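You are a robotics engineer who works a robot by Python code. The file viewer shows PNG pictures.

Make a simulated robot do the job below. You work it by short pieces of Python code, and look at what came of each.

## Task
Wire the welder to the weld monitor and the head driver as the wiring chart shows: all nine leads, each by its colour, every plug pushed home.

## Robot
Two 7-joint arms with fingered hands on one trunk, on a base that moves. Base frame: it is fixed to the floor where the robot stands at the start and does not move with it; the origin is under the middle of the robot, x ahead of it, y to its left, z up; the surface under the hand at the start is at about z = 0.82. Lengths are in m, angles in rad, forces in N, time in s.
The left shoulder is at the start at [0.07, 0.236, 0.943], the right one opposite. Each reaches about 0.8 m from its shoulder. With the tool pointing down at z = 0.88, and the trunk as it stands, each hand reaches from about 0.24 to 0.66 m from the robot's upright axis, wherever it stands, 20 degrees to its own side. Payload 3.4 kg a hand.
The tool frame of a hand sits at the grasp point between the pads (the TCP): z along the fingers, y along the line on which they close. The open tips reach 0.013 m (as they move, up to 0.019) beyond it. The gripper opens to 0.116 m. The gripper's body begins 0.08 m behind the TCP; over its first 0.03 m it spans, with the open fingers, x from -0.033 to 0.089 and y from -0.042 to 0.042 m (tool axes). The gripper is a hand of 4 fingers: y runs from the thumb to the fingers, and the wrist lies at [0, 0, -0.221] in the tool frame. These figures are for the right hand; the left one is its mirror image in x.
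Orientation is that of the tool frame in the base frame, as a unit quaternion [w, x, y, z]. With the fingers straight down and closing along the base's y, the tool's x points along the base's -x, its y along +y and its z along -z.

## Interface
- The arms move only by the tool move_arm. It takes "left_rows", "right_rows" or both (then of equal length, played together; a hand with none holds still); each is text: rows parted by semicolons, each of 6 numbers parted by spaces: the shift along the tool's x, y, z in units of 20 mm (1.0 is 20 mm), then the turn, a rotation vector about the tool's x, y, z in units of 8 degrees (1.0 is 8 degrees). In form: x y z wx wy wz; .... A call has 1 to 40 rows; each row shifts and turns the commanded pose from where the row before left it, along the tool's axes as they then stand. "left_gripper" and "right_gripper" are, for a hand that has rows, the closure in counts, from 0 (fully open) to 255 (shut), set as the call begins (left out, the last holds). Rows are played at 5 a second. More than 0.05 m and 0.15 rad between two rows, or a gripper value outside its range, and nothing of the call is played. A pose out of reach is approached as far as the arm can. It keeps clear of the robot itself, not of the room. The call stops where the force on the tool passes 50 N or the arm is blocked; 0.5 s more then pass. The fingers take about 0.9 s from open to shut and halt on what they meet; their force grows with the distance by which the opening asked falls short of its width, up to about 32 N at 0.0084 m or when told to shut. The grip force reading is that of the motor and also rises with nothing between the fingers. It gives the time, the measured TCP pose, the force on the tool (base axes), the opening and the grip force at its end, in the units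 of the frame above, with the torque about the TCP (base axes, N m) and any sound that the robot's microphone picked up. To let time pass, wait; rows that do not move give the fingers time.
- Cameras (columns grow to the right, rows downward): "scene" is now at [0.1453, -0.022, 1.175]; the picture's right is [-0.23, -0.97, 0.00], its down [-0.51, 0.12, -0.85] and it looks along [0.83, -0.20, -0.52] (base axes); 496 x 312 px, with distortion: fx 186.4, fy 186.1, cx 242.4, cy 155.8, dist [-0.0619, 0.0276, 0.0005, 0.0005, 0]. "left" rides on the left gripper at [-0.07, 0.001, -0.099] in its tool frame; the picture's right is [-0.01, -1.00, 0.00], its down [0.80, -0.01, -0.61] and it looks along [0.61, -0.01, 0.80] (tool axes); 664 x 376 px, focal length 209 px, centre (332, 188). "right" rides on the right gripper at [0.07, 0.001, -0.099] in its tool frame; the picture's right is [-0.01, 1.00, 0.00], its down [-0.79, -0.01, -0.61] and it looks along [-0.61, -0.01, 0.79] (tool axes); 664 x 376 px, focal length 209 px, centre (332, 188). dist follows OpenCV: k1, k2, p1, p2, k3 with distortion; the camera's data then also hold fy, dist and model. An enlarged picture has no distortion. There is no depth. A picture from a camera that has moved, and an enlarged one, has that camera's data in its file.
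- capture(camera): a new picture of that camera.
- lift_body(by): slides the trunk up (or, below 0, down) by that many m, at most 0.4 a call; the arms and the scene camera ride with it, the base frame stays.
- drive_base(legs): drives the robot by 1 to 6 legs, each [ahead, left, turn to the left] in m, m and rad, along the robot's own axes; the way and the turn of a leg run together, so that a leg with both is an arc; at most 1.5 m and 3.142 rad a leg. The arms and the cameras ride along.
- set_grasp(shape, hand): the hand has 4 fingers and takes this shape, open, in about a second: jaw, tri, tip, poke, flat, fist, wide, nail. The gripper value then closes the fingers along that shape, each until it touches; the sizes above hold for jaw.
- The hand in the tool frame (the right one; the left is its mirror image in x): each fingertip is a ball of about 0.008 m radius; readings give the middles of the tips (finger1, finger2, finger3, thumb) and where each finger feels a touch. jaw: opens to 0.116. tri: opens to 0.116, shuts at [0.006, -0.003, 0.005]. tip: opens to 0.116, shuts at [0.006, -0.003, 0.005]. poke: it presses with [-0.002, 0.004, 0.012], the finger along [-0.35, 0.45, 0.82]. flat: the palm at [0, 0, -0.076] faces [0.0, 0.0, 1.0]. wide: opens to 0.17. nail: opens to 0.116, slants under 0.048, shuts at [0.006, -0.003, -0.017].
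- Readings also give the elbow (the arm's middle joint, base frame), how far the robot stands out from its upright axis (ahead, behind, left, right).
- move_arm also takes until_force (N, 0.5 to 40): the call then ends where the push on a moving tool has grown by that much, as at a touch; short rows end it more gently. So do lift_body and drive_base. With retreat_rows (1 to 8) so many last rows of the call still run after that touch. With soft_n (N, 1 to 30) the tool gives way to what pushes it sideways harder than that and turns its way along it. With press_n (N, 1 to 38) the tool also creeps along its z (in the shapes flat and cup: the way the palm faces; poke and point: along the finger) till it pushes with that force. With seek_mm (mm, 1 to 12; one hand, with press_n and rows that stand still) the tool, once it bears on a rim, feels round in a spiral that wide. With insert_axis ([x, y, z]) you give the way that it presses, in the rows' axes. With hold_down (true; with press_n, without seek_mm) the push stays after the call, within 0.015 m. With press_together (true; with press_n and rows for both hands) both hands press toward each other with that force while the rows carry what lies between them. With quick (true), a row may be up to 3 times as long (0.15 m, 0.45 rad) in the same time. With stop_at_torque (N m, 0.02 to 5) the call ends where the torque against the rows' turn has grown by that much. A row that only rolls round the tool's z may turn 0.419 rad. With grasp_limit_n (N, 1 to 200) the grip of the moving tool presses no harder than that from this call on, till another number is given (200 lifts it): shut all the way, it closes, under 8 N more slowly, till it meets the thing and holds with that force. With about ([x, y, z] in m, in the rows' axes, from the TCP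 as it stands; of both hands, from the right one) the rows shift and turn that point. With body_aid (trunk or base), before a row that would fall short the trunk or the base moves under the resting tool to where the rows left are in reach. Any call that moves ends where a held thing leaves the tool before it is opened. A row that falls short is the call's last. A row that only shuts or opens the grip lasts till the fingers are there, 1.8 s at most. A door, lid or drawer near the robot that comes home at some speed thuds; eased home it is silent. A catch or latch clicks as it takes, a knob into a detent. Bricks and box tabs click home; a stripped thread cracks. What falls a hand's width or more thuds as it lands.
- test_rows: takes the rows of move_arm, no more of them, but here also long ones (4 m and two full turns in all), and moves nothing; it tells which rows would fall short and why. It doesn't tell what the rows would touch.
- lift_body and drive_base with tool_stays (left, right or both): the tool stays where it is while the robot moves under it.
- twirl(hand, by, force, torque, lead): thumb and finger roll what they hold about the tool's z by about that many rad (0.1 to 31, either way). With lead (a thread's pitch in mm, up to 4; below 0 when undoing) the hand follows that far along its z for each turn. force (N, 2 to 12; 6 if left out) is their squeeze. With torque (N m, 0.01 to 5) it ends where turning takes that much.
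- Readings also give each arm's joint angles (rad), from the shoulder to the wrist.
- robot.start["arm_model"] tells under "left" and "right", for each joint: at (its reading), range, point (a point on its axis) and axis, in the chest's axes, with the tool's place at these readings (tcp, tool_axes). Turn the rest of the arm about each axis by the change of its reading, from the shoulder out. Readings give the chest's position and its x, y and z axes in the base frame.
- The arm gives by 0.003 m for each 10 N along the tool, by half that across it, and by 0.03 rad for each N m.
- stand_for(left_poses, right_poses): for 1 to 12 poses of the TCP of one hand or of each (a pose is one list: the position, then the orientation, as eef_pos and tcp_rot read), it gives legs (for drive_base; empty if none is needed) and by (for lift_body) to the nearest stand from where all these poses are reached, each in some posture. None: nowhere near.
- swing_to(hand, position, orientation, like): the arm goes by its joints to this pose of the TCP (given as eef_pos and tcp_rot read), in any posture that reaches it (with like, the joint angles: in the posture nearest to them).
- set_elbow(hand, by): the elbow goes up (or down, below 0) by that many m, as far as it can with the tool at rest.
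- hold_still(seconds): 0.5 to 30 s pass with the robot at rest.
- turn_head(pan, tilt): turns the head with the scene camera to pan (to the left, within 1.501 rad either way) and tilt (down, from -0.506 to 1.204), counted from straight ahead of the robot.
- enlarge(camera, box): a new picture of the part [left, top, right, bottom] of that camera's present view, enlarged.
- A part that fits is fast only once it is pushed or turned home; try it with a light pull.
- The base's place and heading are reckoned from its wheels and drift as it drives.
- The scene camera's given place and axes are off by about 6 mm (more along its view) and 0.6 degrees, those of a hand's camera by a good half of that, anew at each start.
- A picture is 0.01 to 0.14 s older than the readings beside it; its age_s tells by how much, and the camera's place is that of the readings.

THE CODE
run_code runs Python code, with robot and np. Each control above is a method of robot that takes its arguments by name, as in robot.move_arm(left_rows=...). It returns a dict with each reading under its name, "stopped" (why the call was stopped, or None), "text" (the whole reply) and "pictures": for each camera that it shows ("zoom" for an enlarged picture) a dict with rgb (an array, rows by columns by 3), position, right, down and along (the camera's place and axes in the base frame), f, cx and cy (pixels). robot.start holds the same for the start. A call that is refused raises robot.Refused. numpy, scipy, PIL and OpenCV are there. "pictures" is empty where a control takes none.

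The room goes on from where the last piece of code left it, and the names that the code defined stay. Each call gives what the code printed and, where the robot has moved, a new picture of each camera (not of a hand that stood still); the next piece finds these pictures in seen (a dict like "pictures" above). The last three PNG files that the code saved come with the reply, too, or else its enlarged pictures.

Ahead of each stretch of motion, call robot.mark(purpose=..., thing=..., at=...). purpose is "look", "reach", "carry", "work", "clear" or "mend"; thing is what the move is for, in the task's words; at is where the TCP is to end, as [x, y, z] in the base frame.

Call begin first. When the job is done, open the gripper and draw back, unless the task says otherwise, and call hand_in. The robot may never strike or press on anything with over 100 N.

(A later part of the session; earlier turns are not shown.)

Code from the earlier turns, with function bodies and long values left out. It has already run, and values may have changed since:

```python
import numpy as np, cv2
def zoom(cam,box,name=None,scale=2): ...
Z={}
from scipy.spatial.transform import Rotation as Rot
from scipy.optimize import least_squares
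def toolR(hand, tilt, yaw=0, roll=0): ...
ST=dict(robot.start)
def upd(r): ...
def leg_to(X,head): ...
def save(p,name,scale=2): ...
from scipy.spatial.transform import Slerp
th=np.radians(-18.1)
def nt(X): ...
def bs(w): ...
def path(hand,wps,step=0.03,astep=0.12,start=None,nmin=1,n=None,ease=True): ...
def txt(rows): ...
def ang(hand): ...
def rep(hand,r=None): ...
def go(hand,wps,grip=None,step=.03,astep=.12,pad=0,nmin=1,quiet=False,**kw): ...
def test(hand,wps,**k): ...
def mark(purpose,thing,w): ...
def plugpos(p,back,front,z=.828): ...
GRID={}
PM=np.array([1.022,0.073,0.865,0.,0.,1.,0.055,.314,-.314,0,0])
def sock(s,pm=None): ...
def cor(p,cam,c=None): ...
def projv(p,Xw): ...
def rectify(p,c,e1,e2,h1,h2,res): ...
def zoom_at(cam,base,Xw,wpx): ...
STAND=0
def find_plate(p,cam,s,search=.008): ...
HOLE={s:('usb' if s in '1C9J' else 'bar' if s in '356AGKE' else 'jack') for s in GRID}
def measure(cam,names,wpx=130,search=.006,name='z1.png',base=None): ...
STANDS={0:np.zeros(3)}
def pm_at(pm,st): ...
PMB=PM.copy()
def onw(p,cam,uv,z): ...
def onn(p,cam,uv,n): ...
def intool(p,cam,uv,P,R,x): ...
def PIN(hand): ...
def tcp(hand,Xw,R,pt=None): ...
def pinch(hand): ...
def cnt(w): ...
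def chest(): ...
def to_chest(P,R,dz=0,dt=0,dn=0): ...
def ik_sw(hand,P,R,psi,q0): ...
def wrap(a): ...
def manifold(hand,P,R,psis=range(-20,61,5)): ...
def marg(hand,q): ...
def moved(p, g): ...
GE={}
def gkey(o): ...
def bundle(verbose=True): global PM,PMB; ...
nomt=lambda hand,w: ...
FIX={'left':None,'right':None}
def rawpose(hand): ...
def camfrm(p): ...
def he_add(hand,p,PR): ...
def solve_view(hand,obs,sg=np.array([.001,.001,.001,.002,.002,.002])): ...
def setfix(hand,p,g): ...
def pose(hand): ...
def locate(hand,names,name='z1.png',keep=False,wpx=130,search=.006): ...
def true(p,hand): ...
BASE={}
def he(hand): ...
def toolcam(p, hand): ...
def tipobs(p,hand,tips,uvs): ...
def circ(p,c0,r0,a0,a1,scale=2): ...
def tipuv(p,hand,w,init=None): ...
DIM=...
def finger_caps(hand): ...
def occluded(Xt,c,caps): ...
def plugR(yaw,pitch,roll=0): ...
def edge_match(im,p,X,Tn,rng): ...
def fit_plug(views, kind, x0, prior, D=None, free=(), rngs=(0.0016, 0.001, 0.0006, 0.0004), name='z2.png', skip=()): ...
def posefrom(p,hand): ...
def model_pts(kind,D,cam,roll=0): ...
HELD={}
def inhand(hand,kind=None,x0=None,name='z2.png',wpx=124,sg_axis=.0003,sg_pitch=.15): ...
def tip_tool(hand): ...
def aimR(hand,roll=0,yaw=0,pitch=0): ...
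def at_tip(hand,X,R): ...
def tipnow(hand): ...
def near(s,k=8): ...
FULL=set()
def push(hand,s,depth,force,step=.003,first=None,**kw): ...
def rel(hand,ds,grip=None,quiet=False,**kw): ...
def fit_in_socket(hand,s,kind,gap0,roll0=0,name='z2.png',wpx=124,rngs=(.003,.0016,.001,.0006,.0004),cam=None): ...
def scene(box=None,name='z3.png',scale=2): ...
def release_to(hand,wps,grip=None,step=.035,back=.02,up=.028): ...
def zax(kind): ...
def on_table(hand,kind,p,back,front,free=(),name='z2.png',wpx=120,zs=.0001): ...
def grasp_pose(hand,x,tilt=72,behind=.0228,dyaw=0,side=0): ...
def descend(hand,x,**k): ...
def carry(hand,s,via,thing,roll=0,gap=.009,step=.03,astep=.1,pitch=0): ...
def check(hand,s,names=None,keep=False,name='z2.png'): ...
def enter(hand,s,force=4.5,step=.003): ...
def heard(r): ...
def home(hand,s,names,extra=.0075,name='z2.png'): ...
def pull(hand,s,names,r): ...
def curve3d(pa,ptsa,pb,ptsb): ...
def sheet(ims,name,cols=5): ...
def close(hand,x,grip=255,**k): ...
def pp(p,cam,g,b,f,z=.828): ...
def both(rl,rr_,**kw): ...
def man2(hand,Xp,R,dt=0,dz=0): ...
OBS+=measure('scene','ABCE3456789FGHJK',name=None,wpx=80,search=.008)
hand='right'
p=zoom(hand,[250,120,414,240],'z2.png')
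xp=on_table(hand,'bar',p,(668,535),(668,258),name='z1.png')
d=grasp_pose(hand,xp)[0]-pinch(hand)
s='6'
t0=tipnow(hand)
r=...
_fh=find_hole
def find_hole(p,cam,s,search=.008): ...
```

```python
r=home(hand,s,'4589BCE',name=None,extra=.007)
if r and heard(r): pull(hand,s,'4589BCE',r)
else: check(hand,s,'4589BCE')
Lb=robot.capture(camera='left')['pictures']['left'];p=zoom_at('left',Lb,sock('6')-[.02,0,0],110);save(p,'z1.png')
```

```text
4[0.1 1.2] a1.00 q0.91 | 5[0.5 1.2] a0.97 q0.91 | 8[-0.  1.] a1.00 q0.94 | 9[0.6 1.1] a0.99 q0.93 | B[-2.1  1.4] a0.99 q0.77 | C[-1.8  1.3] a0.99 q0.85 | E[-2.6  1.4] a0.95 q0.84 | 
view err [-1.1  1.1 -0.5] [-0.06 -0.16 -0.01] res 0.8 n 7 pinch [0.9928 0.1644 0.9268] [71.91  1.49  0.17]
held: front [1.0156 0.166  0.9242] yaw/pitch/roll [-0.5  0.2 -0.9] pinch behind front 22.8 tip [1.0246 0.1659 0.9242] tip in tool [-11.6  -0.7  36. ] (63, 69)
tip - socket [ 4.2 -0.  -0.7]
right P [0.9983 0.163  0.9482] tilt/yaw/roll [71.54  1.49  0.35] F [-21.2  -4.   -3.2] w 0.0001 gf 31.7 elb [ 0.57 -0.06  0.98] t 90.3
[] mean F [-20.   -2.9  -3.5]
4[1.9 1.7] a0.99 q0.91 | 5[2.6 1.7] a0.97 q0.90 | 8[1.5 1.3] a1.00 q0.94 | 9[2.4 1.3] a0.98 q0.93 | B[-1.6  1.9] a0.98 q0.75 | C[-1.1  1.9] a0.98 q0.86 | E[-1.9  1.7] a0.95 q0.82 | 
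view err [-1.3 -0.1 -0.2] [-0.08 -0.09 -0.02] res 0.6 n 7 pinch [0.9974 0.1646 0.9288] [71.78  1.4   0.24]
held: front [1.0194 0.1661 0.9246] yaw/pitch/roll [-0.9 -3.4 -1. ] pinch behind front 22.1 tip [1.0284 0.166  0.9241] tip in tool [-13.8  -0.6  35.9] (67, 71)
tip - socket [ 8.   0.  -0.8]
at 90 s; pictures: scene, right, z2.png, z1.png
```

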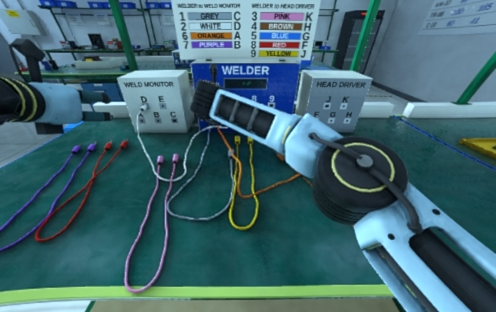

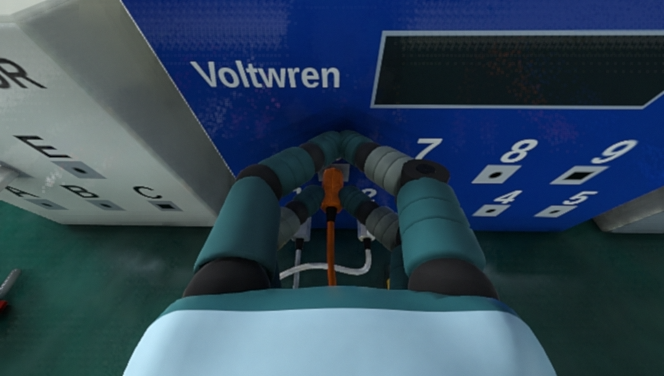

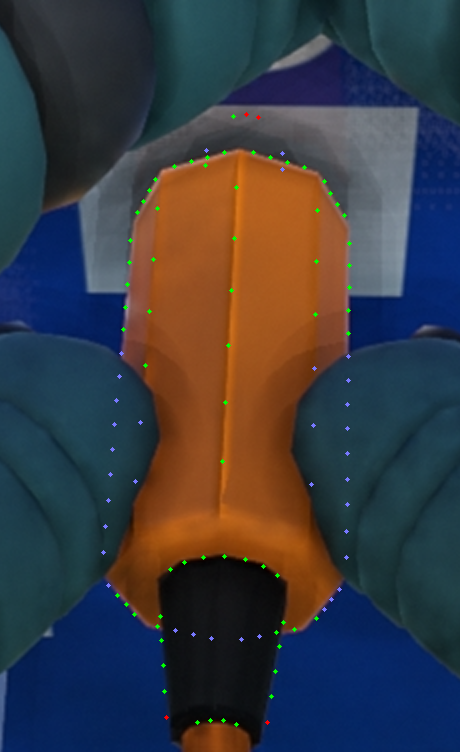

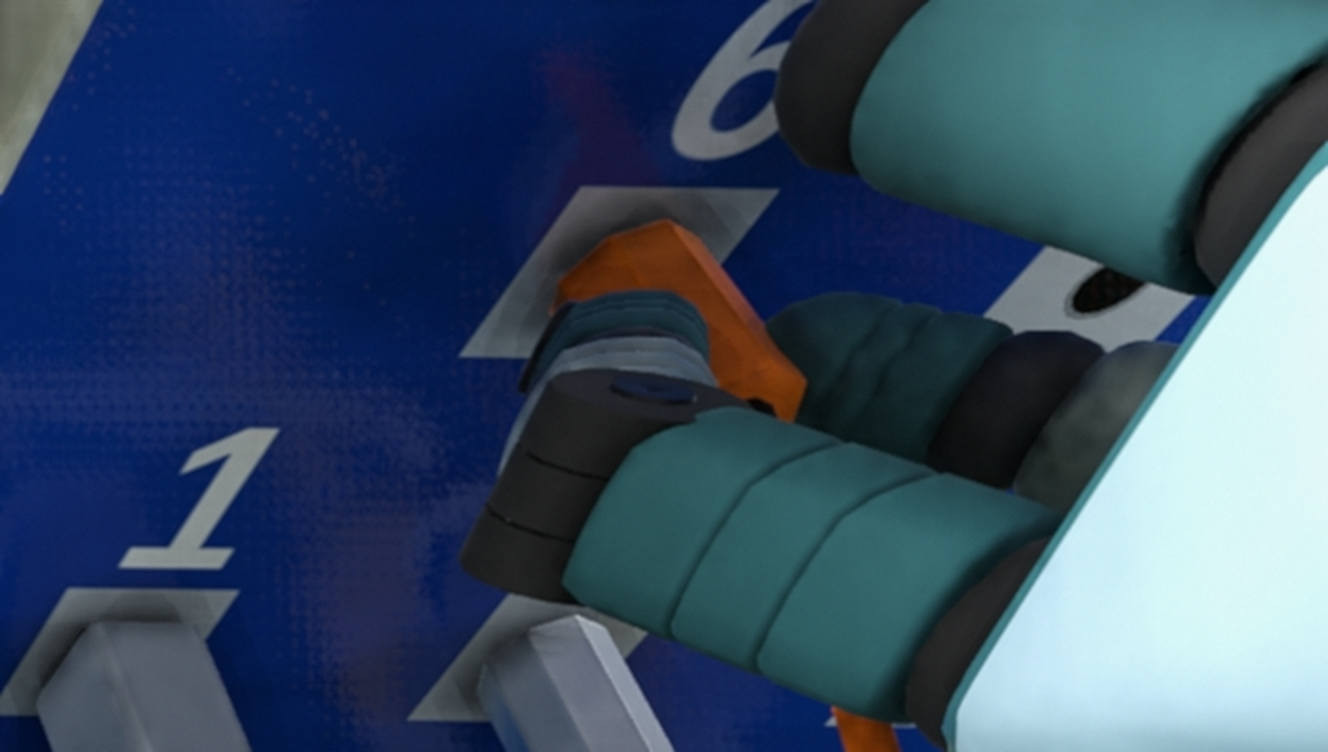

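```python
r=rel(hand,[(0,-.0005,-.0013),(0,-.0005,-.0013),(0,0,0),(0,0,0)]);print(nt(r[hand+'_mean force']))
check(hand,s,'4589BCE')
Lb=robot.capture(camera='left')['pictures']['left'];p=zoom_at('left',Lb,sock('6')-[.02,0,0],110);save(p,'z1.png')
```

```text
right P [0.9984 0.1628 0.9479] tilt/yaw/roll [71.88  1.51  0.24] F [-20.6  -1.1   0.4] w 0.0001 gf 32.0 elb [ 0.57 -0.06  0.98] t 91.2
['left_mean force: [0.25, -0.1, 0.23]', 'right_mean force: [-19.57, 4.48, 0.91]', 'right_touch: [-, [-0.0194, 0.0051, 0.0047], [-0.0196, -0.0092, 0.0042], -]', "right joints allow a turn about the tool's z of: [3.491, -2.618]", 'heard: snap']
[-19.9934  -1.8216   0.91  ]
4[0.1 1.4] a1.00 q0.91 | 5[0.5 1.4] a0.97 q0.90 | 8[-0.1  1.1] a1.00 q0.94 | 9[0.6 1.2] a0.99 q0.93 | B[-2.8  1.5] a0.98 q0.74 | C[-2.3  1.5] a0.98 q0.86 | E[-3.   1.4] a0.95 q0.83 | 
view err [-1.1  1.1 -0.3] [-0.01 -0.1   0.  ] res 0.6 n 7 pinch [0.9977 0.1644 0.9285] [72.14  1.47  0.16]
held: front [1.0199 0.1661 0.9244] yaw/pitch/roll [-0.5 -2.6 -0.9] pinch behind front 22.3 tip [1.0289 0.166  0.924 ] tip in tool [-13.7  -0.8  36.2] (64, 70)
tip - socket [ 8.5  0.  -0.9]
at 91 s; pictures: scene, z2.png, z1.png
```

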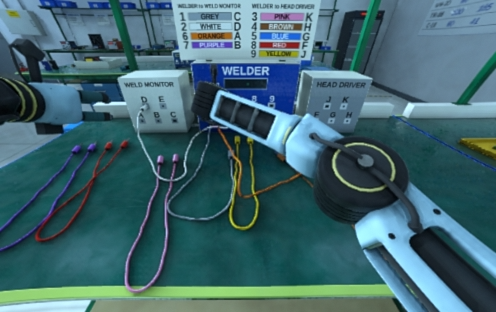

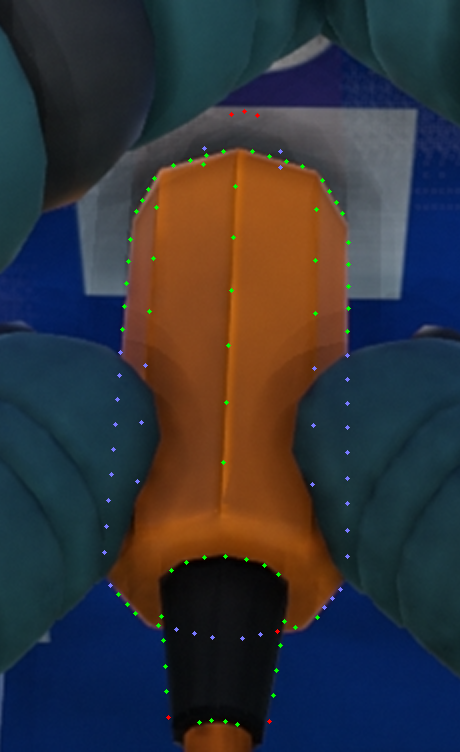

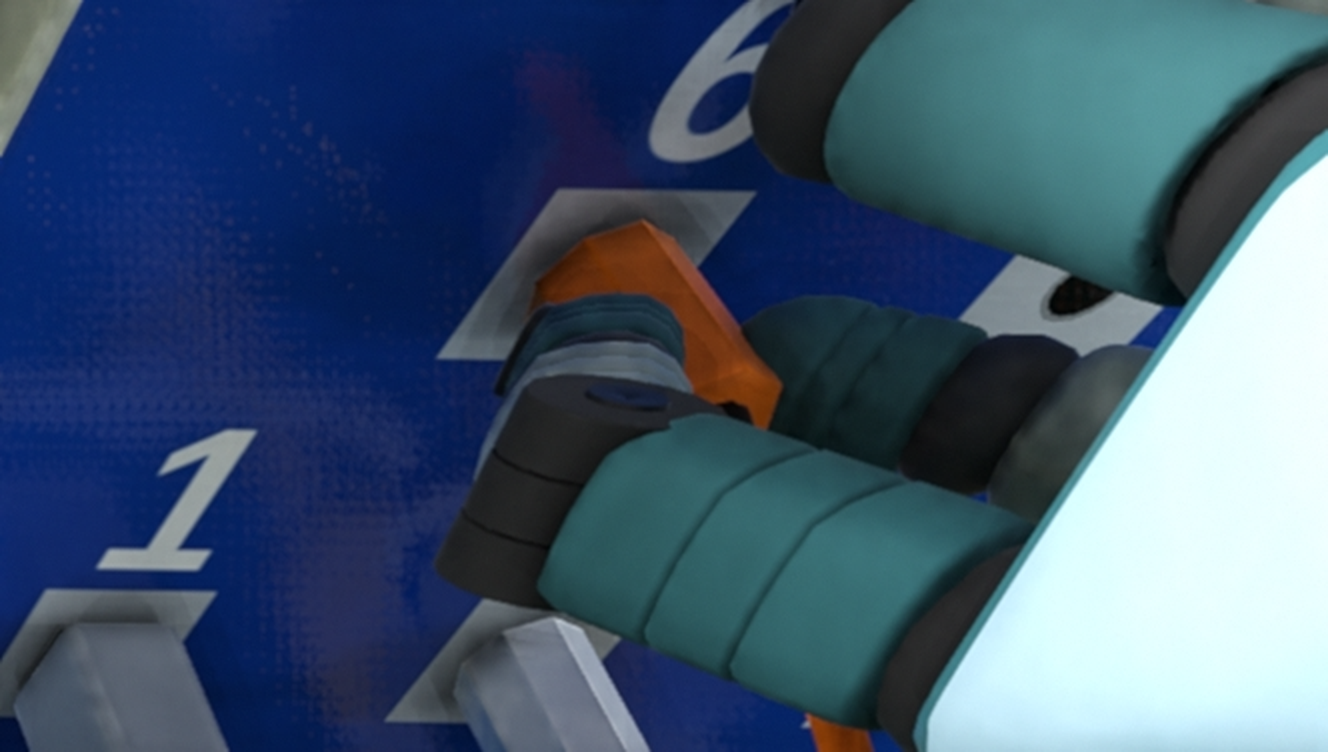

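```python
def pull(hand,s,names,r,name='z2.png'):
    Fv=nt(r[hand+'_mean force']);F=-Fv[0];d=(F+3.5)*.00044;dz=(F+3.5)*.0001+np.clip(Fv[2],-4,4)*.0003
    r=rel(hand,[(-d/2,0,dz/2)]*2+[(0,0,0)]*2,quiet=True);print('pull F',nt(r[hand+'_mean force']).round(1),heard(r))
    locate(hand,names,name=None);inhand(hand,name=name);print('depth after pull',((tipnow(hand)-sock(s))*1000).round(1));return r
def home(hand,s,names,extra=.007,name=None):
    locate(hand,names,name=None);inhand(hand,name=name);pl=DIM[HELD[hand]['kind']]['pl'];e=tipnow(hand)-sock(s);print('tip - socket',(e*1000).round(1))
    if e[0]<.0025: print('not in the hole');return None
    F=nt(ST[hand+'_contact_force'])[0];rem=pl-e[0]+extra+min(F,0)*.00045;k=int(np.ceil(rem/.0025))
    r=rel(hand,[(rem/k,0,-.0016/k)]*k+[(0,0,0)]*2,quiet=True);rep(hand);print(heard(r),'mean F',nt(r[hand+'_mean force']).round(1));return r
pull(hand,s,'4589BCE',r);FULL.add('6')
Lb=robot.capture(camera='left')['pictures']['left'];save(Lb,'z1.png');Rb=robot.capture(camera='right')['pictures']['right'];save(Rb,'z3.png')
```

```text
pull F [2.1 2.  0.2] []
4[0.4 0.5] a1.01 q0.91 | 5[0.7 0.3] a0.98 q0.90 | 8[0.2 0.5] a1.01 q0.93 | 9[0.7 0.4] a1.00 q0.93 | B[-0.7  1.2] a0.99 q0.75 | C[-0.5  1.1] a0.99 q0.85 | E[-1.3  1.3] a0.96 q0.83 | 
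view err [-0.8  0.7 -0.4] [-0.16 -0.14 -0.02] res 0.7 n 7 pinch [0.9969 0.1635 0.9268] [72.05  1.59  0.25]
held: front [1.0199 0.1658 0.9242] yaw/pitch/roll [ 0.9  0.6 -0.9] pinch behind front 23.1 tip [1.0289 0.166  0.9243] tip in tool [-11.5  -1.6  36.3] (65, 70)
depth after pull [ 8.5  0.  -0.6]
at 92 s; pictures: scene, left, z2.png, z1.png, z3.png
```

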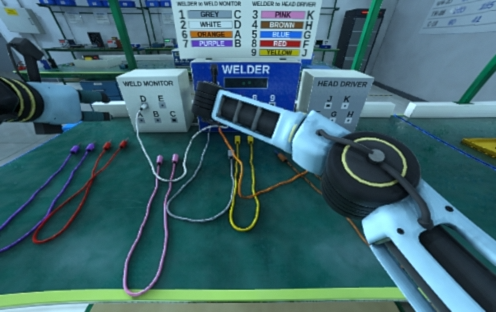

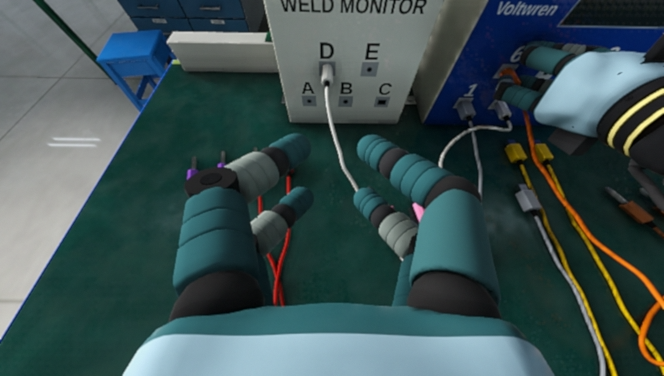

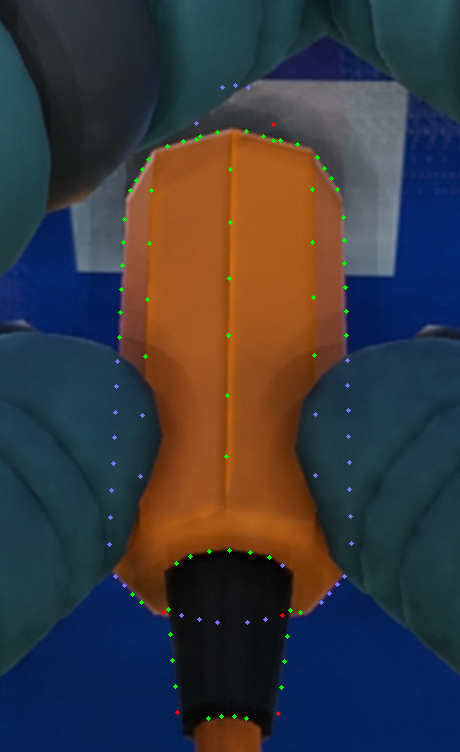

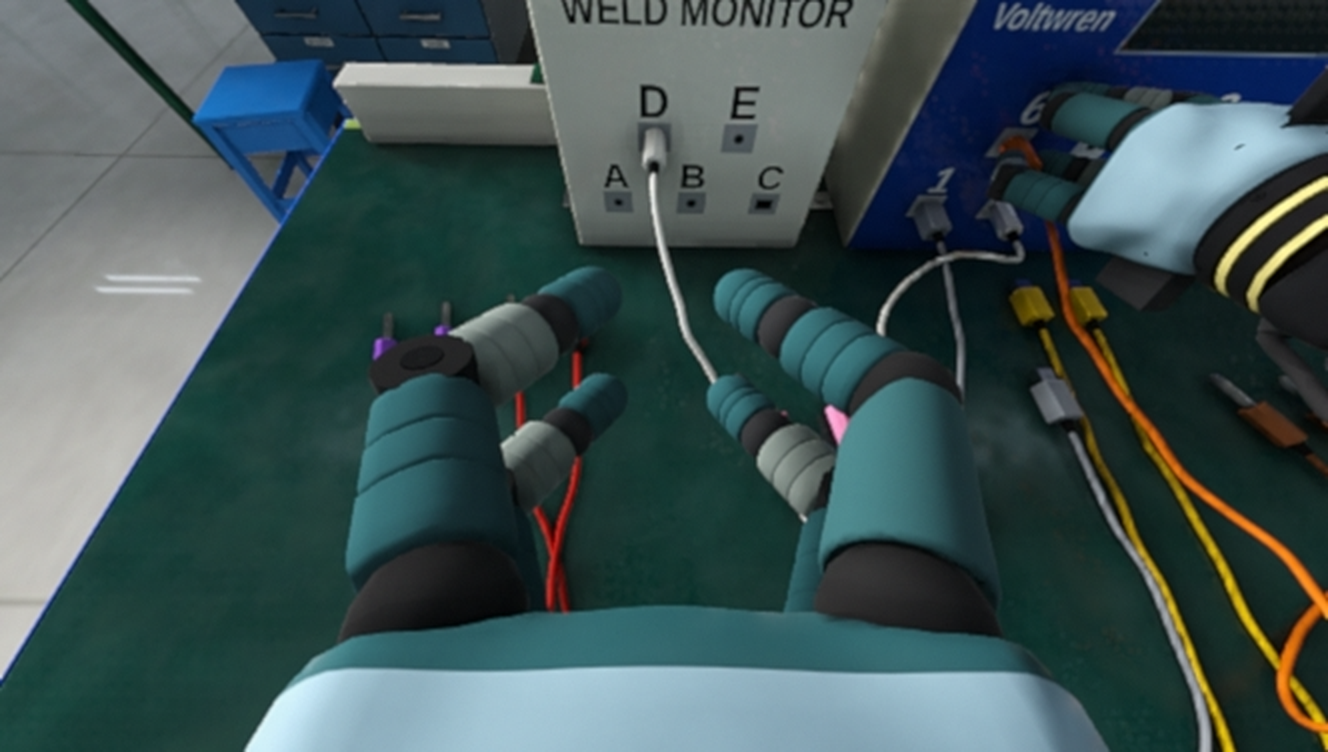

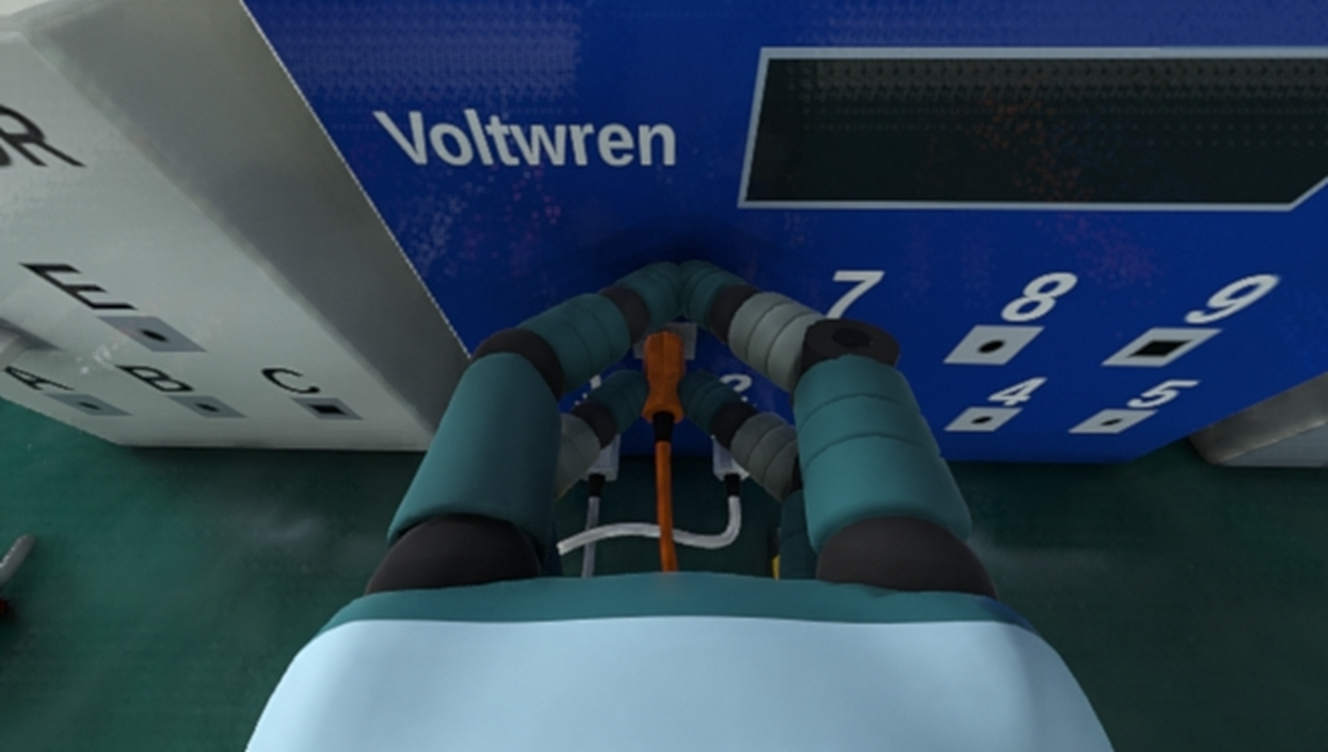

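```python
Rg=toolR('right',72,10)
mark('reach','orange lead, second plug',tcp('right',(.854,-.167,.828),Rg))
r=release_to('right',[(tcp('right',(.92,.05,.965),Rg),toolR('right',72,4)),(tcp('right',(.85,-.12,.905),Rg),Rg),(tcp('right',(.828,-.17,.868),Rg),Rg,.02)],grip=cnt(.026))
locate('right','FGH345',name=None,wpx=110,keep=True)
p=zoom('right',[230,110,434,260],'z2.png');scene([180,90,400,260]);
```

```text
right P [ 0.8247 -0.1712  0.8899] tilt/yaw/roll [71.8   9.95  0.09] F [-0.8  0.2  0.2] w 0.0261 gf 0.0 elb [ 0.4  -0.41  0.93] t 96.2
["right joints allow a turn about the tool's z of: [3.491, -2.618]"]
[2.061, 1.398, -1.892, 2.255, -2.417, 0.768, -0.471]
F[ 0.8 -0.6] a1.04 q0.95 | G[ 1.  -0.6] a1.02 q0.86 | H[ 1.1 -0.7] a1.03 q0.96 | 3[ 0.4 -0.5] a1.01 q0.92 | 4[ 0.4 -0.5] a1.05 q0.94 | 5[ 0.6 -0.5] a1.02 q0.94 | 
view err [-0.6 -0.7  0.7] [-0.03 -0.03 -0.02] res 0.2 n 6 pinch [ 0.8241 -0.1711  0.8711] [71.74  9.86 -0.03]
at 96 s; pictures: scene, right, z2.png, z3.png
```

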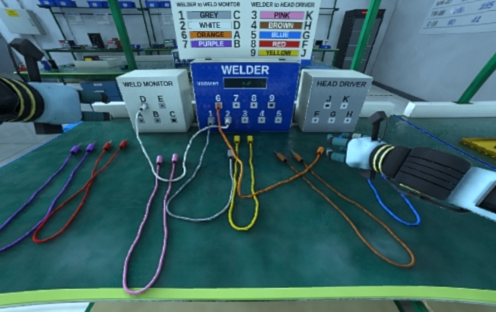

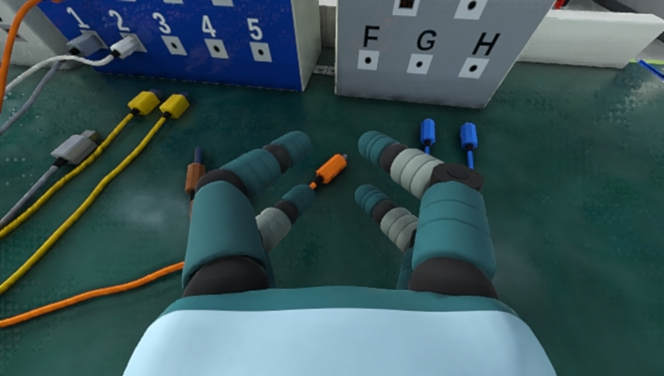

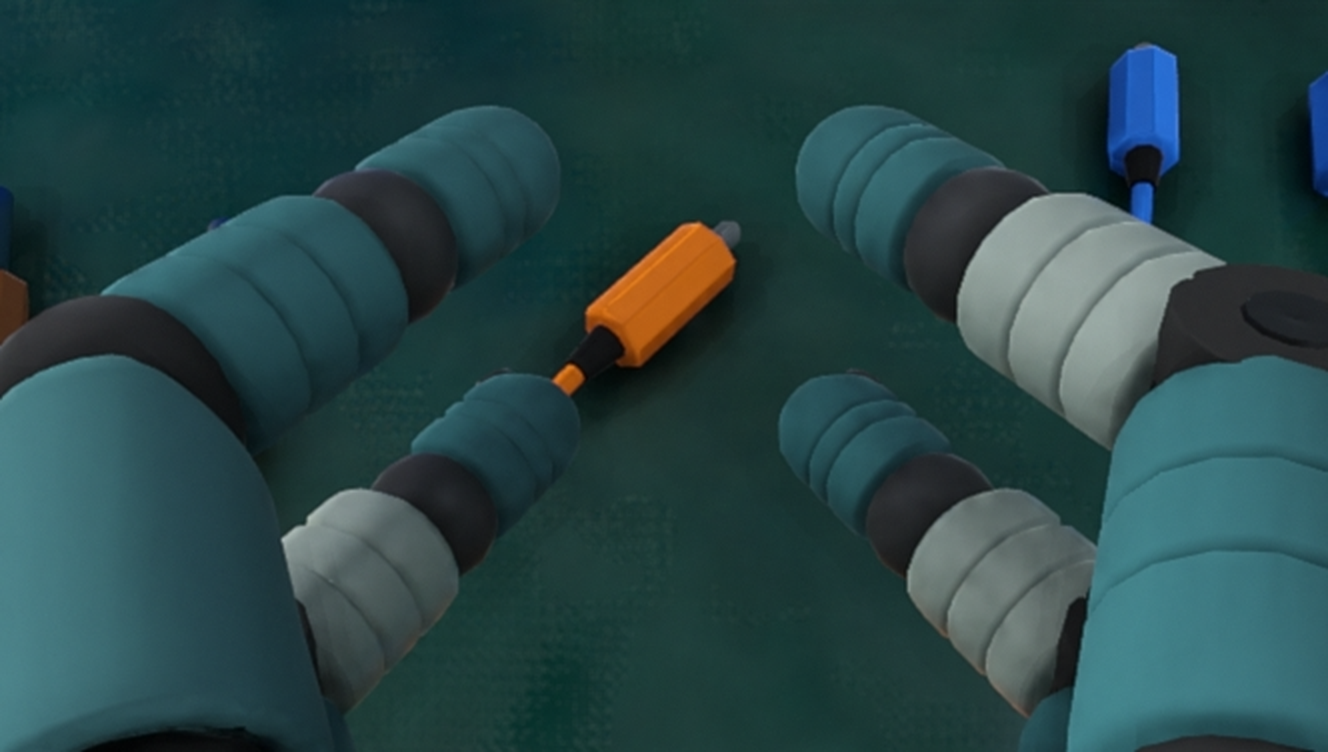

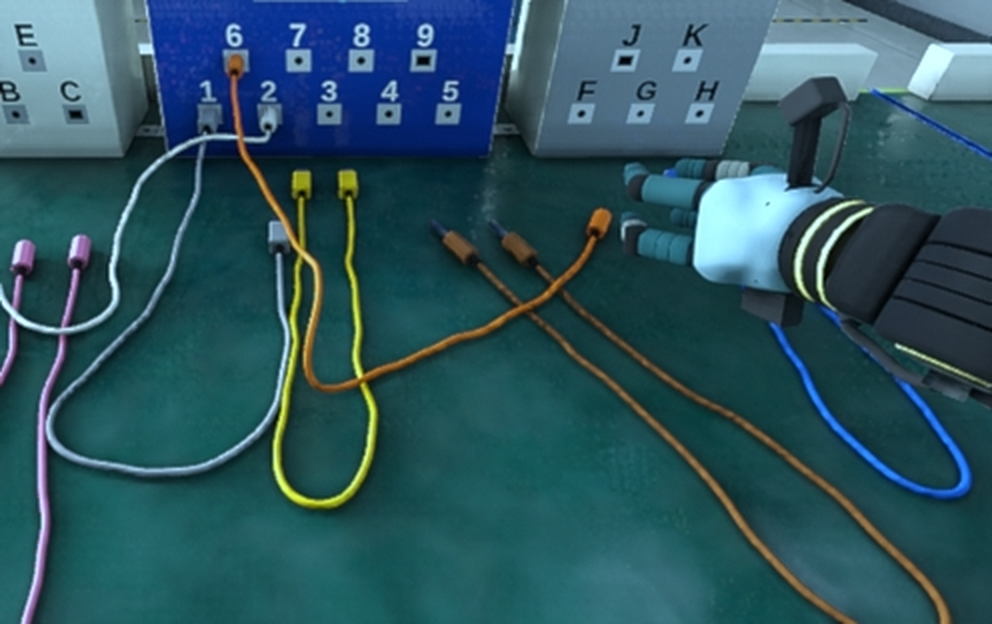

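```python
xp=on_table(hand,'bar',p,(612,338),(735,230),name='z1.png')
X,Rg=grasp_pose(hand,xp);a=plugR(xp[3],0)[:,0];print(X,man2('right',X,Rg))
wps=[(tcp(hand,X-a*.012+[0,0,.024],Rg),Rg,.015),(tcp(hand,X-a*.003+[0,0,.006],Rg),Rg,.008),(tcp(hand,X,Rg),Rg,.003)]
rr=test(hand,wps,astep=.11)
```

```text
plug front [ 0.8965 -0.1656  0.827 ] yaw/pitch/roll [-30.5  -0.  -17.5] (96, 100) {}
[ 0.8768 -0.1541  0.8276] -20:z0.84/m-0.21 -10:z0.87/m-0.07 0:z0.91/m0.05 10:z0.95/m0.17 20:z0.98/m0.29 30:z1.02/m0.38 40:z1.05/m0.22 50:z1.08/m0.08
13 rows: every row is in reach
right fingertips at the last pose, as now bent (base frame): [[0.777, -0.443, 0.863], [0.769, -0.433, 0.827], [0.801, -0.406, 0.826], [0.809, -0.415, 0.863]]
at 96 s; pictures: scene, z1.png
```

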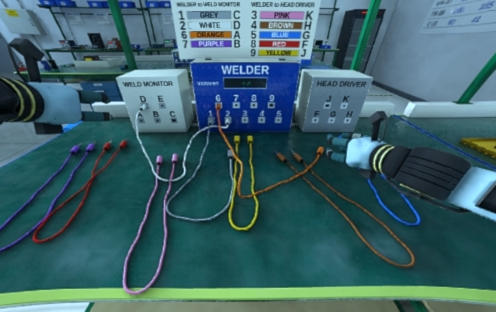

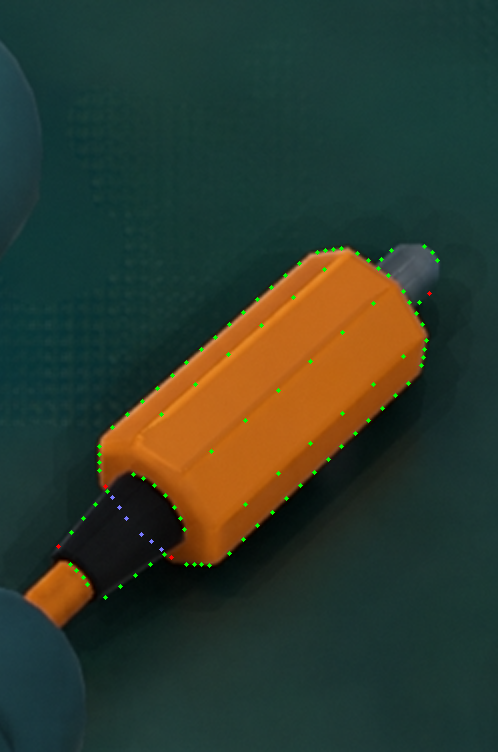

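```python
def pick(hand,kind,xp,names,pre=False,doclose=True,force=4,**k):
    X,Rg=grasp_pose(hand,xp,**k);a=plugR(xp[3],0)[:,0]
    if pre:
        r=go(hand,[(tcp(hand,X-a*.010+[0,0,.021],Rg),Rg,.018)],astep=.11,quiet=True);locate(hand,names,name=None,wpx=110)
    r=go(hand,[(tcp(hand,X-a*.003+[0,0,.006],Rg),Rg,.009),(tcp(hand,X,Rg),Rg,.003)],until_force=force)
    locate(hand,names,name=None,wpx=110);e=pinch(hand)-X;print('pinch error',(e*1000).round(1),ST[hand+'_joint angles'])
    P,R=pose(hand);q=zoom_at(hand,moved(BASE[hand],FIX[hand]['g']),xp[:3]-a*.012,140)
    x2,_,inl,vs=fit_plug([(true(q,hand),(P,R,finger_caps(hand)))],kind,xp,lambda x:np.array([(x[2]-zax(kind))/.0003,x[4]/.003,x[5]/(.01 if kind=='usb' else 10)]),name='z1.png',rngs=(.002,.0012,.0007,.0004));x2=x2[:6]
    print('plug moved',((x2[:3]-xp[:3])*1000).round(1),np.degrees(x2[3]-xp[3]).round(1),inl)
    e=pinch(hand)-grasp_pose(hand,x2,**{**k,'side':0})[0]
    if doclose and not r['stopped'] and np.linalg.norm(e[:2])<.004 and abs(e[2])<.0025 and inl[0]>.75*inl[1]:
        close(hand,x2,**{**k,'side':0});locate(hand,names,name=None,wpx=110);inhand(hand,kind,x2)
    else: print('NOT CLOSED',e)
    return x2
xp=pick(hand,'bar',xp,'FGHJK',pre=True)
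```

```text
F[-1.2 -1.3] a1.04 q0.95 | G[-1.1 -1.5] a1.01 q0.93 | H[-1.2 -1.7] a1.03 q0.95 | 
view err [-0.2  1.2  1.1] [-0.11 -0.04  0.05] res 0.4 n 3 pinch [ 0.8685 -0.1481  0.8478] [ 71.89 -30.46  -0.21]
right P [ 0.8761 -0.1557  0.8477] tilt/yaw/roll [ 72.24 -30.44   0.2 ] F [-0.2 -0.1  0.7] w 0.0261 gf 0.0 elb [ 0.54 -0.31  0.97] t 99.8
["right joints allow a turn about the tool's z of: [2.967, -3.491]"]
F[-1.7 -1. ] a1.04 q0.95 | G[-1.6 -1.1] a1.01 q0.95 | H[-1.6 -1.2] a1.03 q0.96 | 
view err [-0.3  1.7  0.9] [-0.07 -0.03  0.04] res 0.3 n 3 pinch [ 0.8765 -0.1546  0.8276] [ 72.4  -30.55  -0.04]
pinch error [-0.3 -0.5  0.1] [1.915, 0.703, -1.934, 1.911, -2.616, 1.593, 0.232]
plug moved [-0.3 -0.5 -0.1] -0.1 (99, 100)
right P [ 0.8762 -0.1556  0.8477] tilt/yaw/roll [ 72.24 -30.44   0.2 ] F [-1.  -0.9 -0.5] w 0.0031 gf 32.1 elb [ 0.54 -0.31  0.97] t 102.4
['right_touch: [-, [-0.0187, 0.0089, 0.0039], [-0.018, -0.0062, 0.0038], -]'] [[0.0186, 0.0043, 0.0036], [-0.0188, 0.0144, 0.0047], [-0.0187, -0.0105, 0.0043], [0.0193, -0.0037, 0.0033]]
F[-1.8 -1. ] a1.04 q0.95 | G[-1.7 -1.1] a1.01 q0.95 | H[-1.7 -1.2] a1.03 q0.95 | 
view err [-0.3  1.7  0.9] [-0.08 -0.03  0.04] res 0.3 n 3 pinch [ 0.8766 -0.1544  0.8276] [ 72.4  -30.54  -0.03]
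held: front [ 0.8949 -0.167   0.8268] yaw/pitch/roll [-29.9  -0.4 -10. ] pinch behind front 22.1 tip [ 0.9027 -0.1715  0.8268] tip in tool [-10.4   1.5  34.9] (74, 77)
at 102 s; pictures: scene, right, z1.png, z2.png
```

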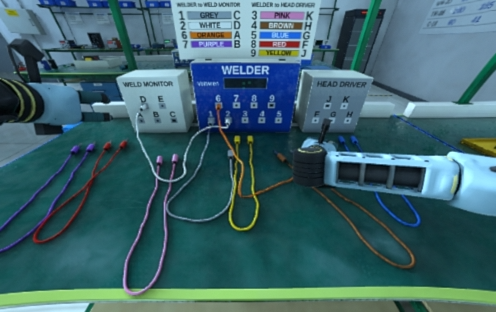

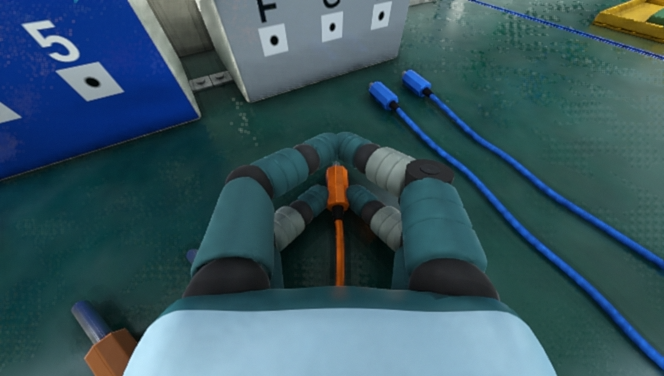

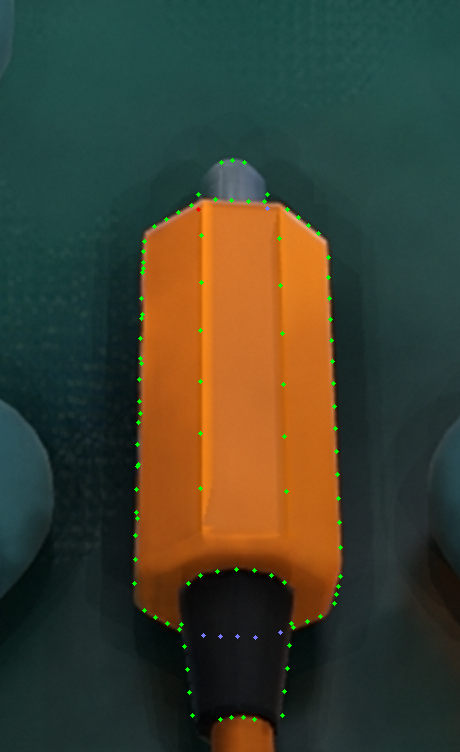

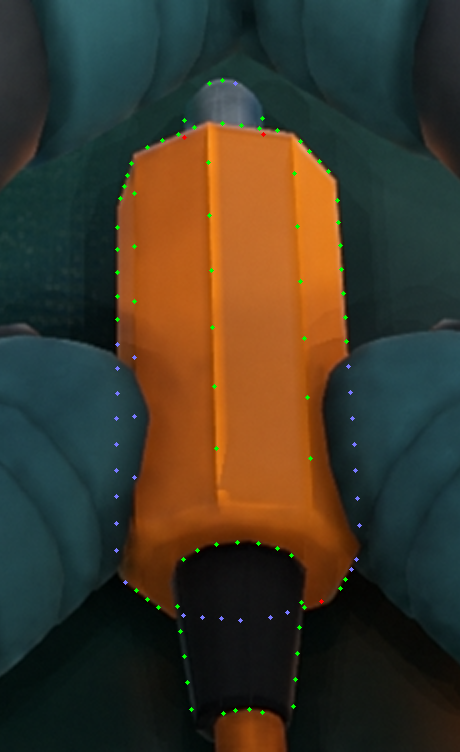

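```python
def clearance(hand,s,roll,others=None):
    R=aimR(hand,roll);P=at_tip(hand,sock(s)+[DIM[HELD[hand]['kind']]['pl'],0,0],R);out={}
    for o in (others or FULL):
        if np.linalg.norm(sock(o)-sock(s))>.09: continue
        m=9
        for d,rr in [(d,.009 if HOLE[o]=='usb' else .0076) for d in np.linspace(0,.027,7)]+[(.034,.004),(.04,.003)]:
            q=sock(o)-[d,0,0]
            for a,b,r_ in finger_caps(hand):
                for u in np.linspace(0,1,6): m=min(m,np.linalg.norm(P+R@(a+(b-a)*u)-q)-r_-rr)
        out[o]=round(m*1000,1)
    return out
for ro in (0,-15,-25,-30,-35): print(ro,clearance('right','A',ro))
def drive(dt):
    global STAND,PM
    X=np.array([*ST['robot x, y, heading'][:2],0]);w=nt(X);e=Rot.from_euler('z',PM[3],degrees=True).apply([0,dt,0])
    dn=(PM[0]-.7607)-w[0]+ (PM[1]-w[1])*np.radians(PM[3])
    lg=leg_to(bs(w+e+[np.clip(dn,-.01,.005),0,0]),th+np.radians(PM[3]));print('leg',np.round(lg,4))
    r=upd(robot.drive_base(legs=[lg]));print('stopped',r['stopped'],ST['robot x, y, heading'],nt([*ST['robot x, y, heading'][:2],0]))
    k=max(STANDS)+1;STANDS[k]=STANDS[STAND].copy();STAND=k;return r
def restand(obs):
    global PM
    def f(x):
        pm=pm_at(PMB,x);r=[]
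        for o in obs:
            p=cor(o['p'],o['cam']);X=sock(o['s'],pm);d=np.linalg.norm(bs(X)-p['position']);r+=list((projv(p,X)-o['uv'])/p['f']*d/.001)
        return np.array(r)
    s_=least_squares(f,STANDS[STAND],loss='soft_l1',x_scale=[.001,.001,.1]);STANDS[STAND]=s_.x;PM=pm_at(PMB,s_.x);print('stand shift',s_.x,'max res mm %.1f'%abs(s_.fun).max(),PM[:4])
hand='right';t0=tipnow(hand);Ri=aimR(hand,-12);Rm=Slerp([0,1],Rot.from_matrix(np.array([pose(hand)[1],Ri])))
wps=[(at_tip(hand,t0+[0,0,.03],pose(hand)[1]),pose(hand)[1],.014),(at_tip(hand,(.89,-.09,.96),Rm([.5]).as_matrix()[0]),Rm([.5]).as_matrix()[0]),(at_tip(hand,(.885,.125,1.0),Ri),Ri)]
rr=test(hand,wps,step=.035)
if 'every row' in rr['text']:
    mark('carry','orange lead to monitor socket A',at_tip(hand,sock('A')-[.009,0,0],Ri))
    r=go(hand,wps,step=.035)
    if not r['stopped']:
        drive(.34);rep('right');rep('left')
        ob=measure('right','ABCE3',search=.015,name=None)+measure('left','ABCE',search=.015,name=None);restand(ob)
```

```text
0 {'D': np.float64(-5.2)}
-15 {'D': np.float64(-6.7)}
-25 {'D': np.float64(1.4)}
-30 {'D': np.float64(6.2)}
-35 {'D': np.float64(11.1)}
13 rows: every row is in reach
right fingertips at the last pose, as now bent (base frame): [[0.86, -0.148, 1.038], [0.845, -0.16, 1.005], [0.852, -0.138, 1.0], [0.862, -0.14, 1.037]]
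right P [0.8548 0.1273 1.0199] tilt/yaw/roll [ 73.05  -0.27 -11.54] F [-0.  -1.2 -0.1] w 0.0031 gf 31.8 elb [ 0.56 -0.15  1.06] t 106.3
['right_touch: [-, [-0.0196, 0.0091, 0.0036], [-0.0181, -0.006, 0.0039], -]', "right joints allow a turn about the tool's z of: [3.665, -2.793]"]
leg [-0.0012  0.34    0.0045]
stopped None [0.3749, 0.3255, -0.315] [0.2552 0.4259 0.    ]
right P [0.8546 0.4711 1.0192] tilt/yaw/roll [ 73.15   0.01 -11.73] F [-0.  -0.2 -0.8] w 0.0031 gf 32.3 elb [0.56 0.19 1.06] t 109.0
left P [0.7892 0.7544 1.0013] tilt/yaw/roll [65.74  0.17 -0.19] F [-0.4 -0.6  0.7] w 0.0265 gf 0.0 elb [0.39 0.93 0.94] t 109.0
A[-2.6 14.9] a0.75 q0.03 BAD | B[15.5  9.2] a0.91 q0.07 BAD | C[ 0.4 -2.8] a0.49 q-0.02 BAD | E[-3.4  0.2] a0.92 q0.92 | 3[-2.7  1.3] a1.43 q0.35 BAD | 
A[-3.5 -1.4] a0.92 q0.88 | B[-3.5 -1.4] a0.95 q0.93 | C[ 1.4 -5.9] a1.14 q0.13 BAD | E[-3.3 -1.3] a0.92 q0.90 | 
stand shift [ 0.0009 -0.0014  0.439 ] max res mm 1.8 [1.0217 0.0746 0.8699 0.6346]
at 109 s; pictures: scene, right, left, 523_zoom.png, 524_zoom.png, 525_zoom.png
```

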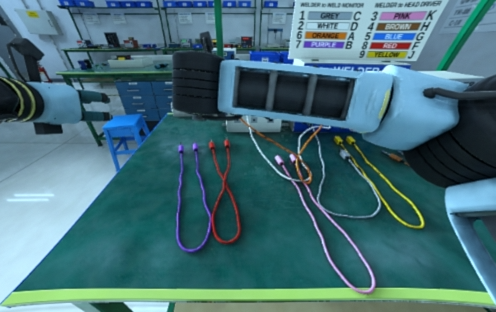

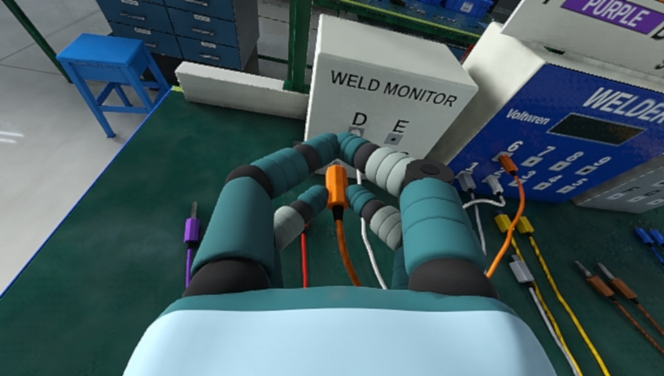

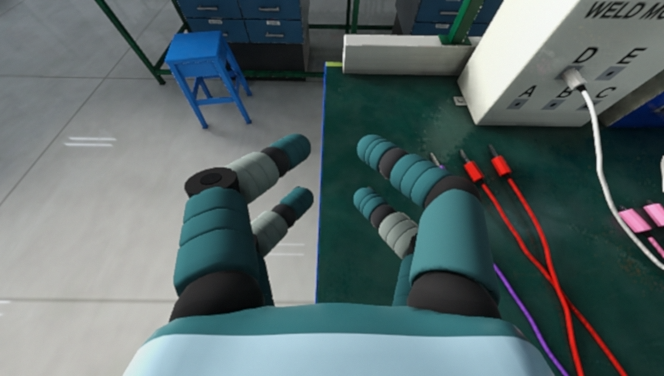

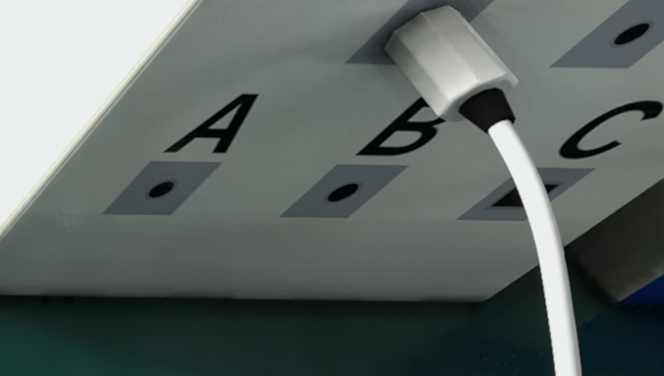

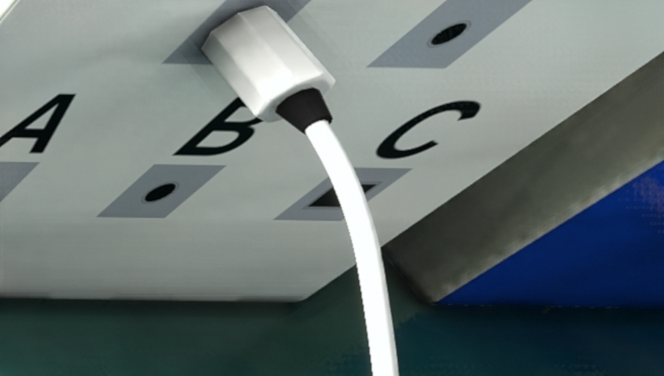

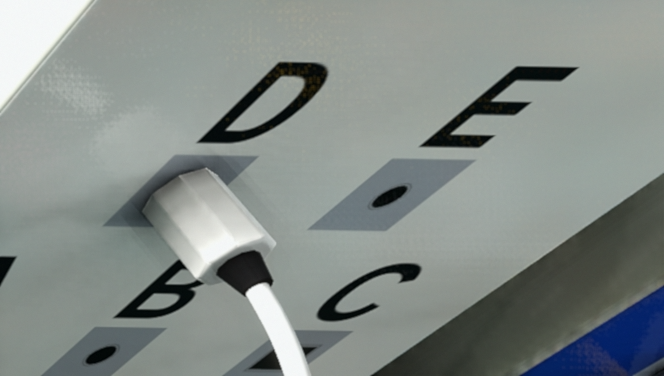

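```python
ob=measure('right','E45789',search=.01,name=None,wpx=90)+measure('left','ABE',search=.01,name=None,wpx=100);restand(ob);OBS+=ob
LM={}
for s_ in '123456789ABCDEFGHJK':
    d,dt,row=GRID[s_];GRID['l'+s_]=(d,dt,row+.024/.055)
def ortho(p,c,h1,h2,res=.0002): return rectify(p,c,(0,-1,0),(0,0,-1),h1,h2,res)
pmS0=pm_at(PMB,STANDS[0])
srcW=moved(cor(Z['w'],'scene'),GE[('scene',7)]);srcD=moved(cor(Z['Rd'],'right'),GE[('right',7)]);srcD2=moved(cor(Z['d'],'scene'),GE[('scene',7)])
locate('right','E45789',name=None,wpx=90)
srcM=true(zoom('right',[310,55,470,155]),'right')
locate('left','ABE',name=None,wpx=100);srcL=true(zoom('left',[495,40,645,125]),'left')
ims=[ortho(srcW,sock('3',pmS0)+[0,0,.07],.17,.09,.0005),ortho(srcD,sock('G',pmS0)+[0,0,.07],.1,.09,.0005),ortho(srcD2,sock('G',pmS0)+[0,0,.07],.1,.09,.0005),ortho(srcM,sock('B')+[0,0,.07],.1,.09,.0005),ortho(srcL,sock('B')+[0,0,.07],.1,.09,.0005),ortho(moved(cor(Z['m'],'scene'),GE[('scene',7)]),sock('B',pmS0)+[0,0,.07],.1,.09,.0005)]
sheet(ims,'z1.png',3)
```

```text
E[-1.4  1.1] a0.95 q0.92 | 4[-3.3 -0.8] a1.03 q0.93 | 5[-4.  -1.1] a0.99 q0.91 | 7[-2.2 -0.1] a1.03 q0.94 | 8[-2.8 -0.4] a1.03 q0.93 | 9[-3.3 -0.6] a1.04 q0.82 | 
A[-0.1  0.1] a0.94 q0.89 | B[-0.2 -0.2] a0.96 q0.92 | E[-0.3 -0.5] a0.94 q0.91 | 
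stand shift [-0.     -0.0023  0.1892] max res mm 1.8 [1.0207 0.0737 0.8699 0.3848]
E[-0.7  0.9] a0.95 q0.92 | 4[-0.1  0.4] a1.02 q0.92 | 5[0.1 0.3] a0.99 q0.90 | 7[-0.   0.6] a1.03 q0.94 | 8[0.  0.4] a1.02 q0.93 | 9[0.4 0.4] a1.03 q0.83 | 
view err [-0.7  1.1 -0.4] [-0.06 -0.    0.02] res 0.6 n 6 pinch [0.8522 0.467  1.0019] [ 73.22   0.11 -11.77]
A[ 0.  -0.4] a0.95 q0.89 | B[ 0.1 -0.6] a0.97 q0.92 | E[ 0.2 -0.7] a0.94 q0.89 | 
view err [-0.5  0.7  0.5] [-0.06 -0.02  0.  ] res 0.5 n 3 pinch [0.7859 0.7539 0.981 ] [65.84  0.34 -0.15]
at 109 s; pictures: none, as the robot has not moved
```

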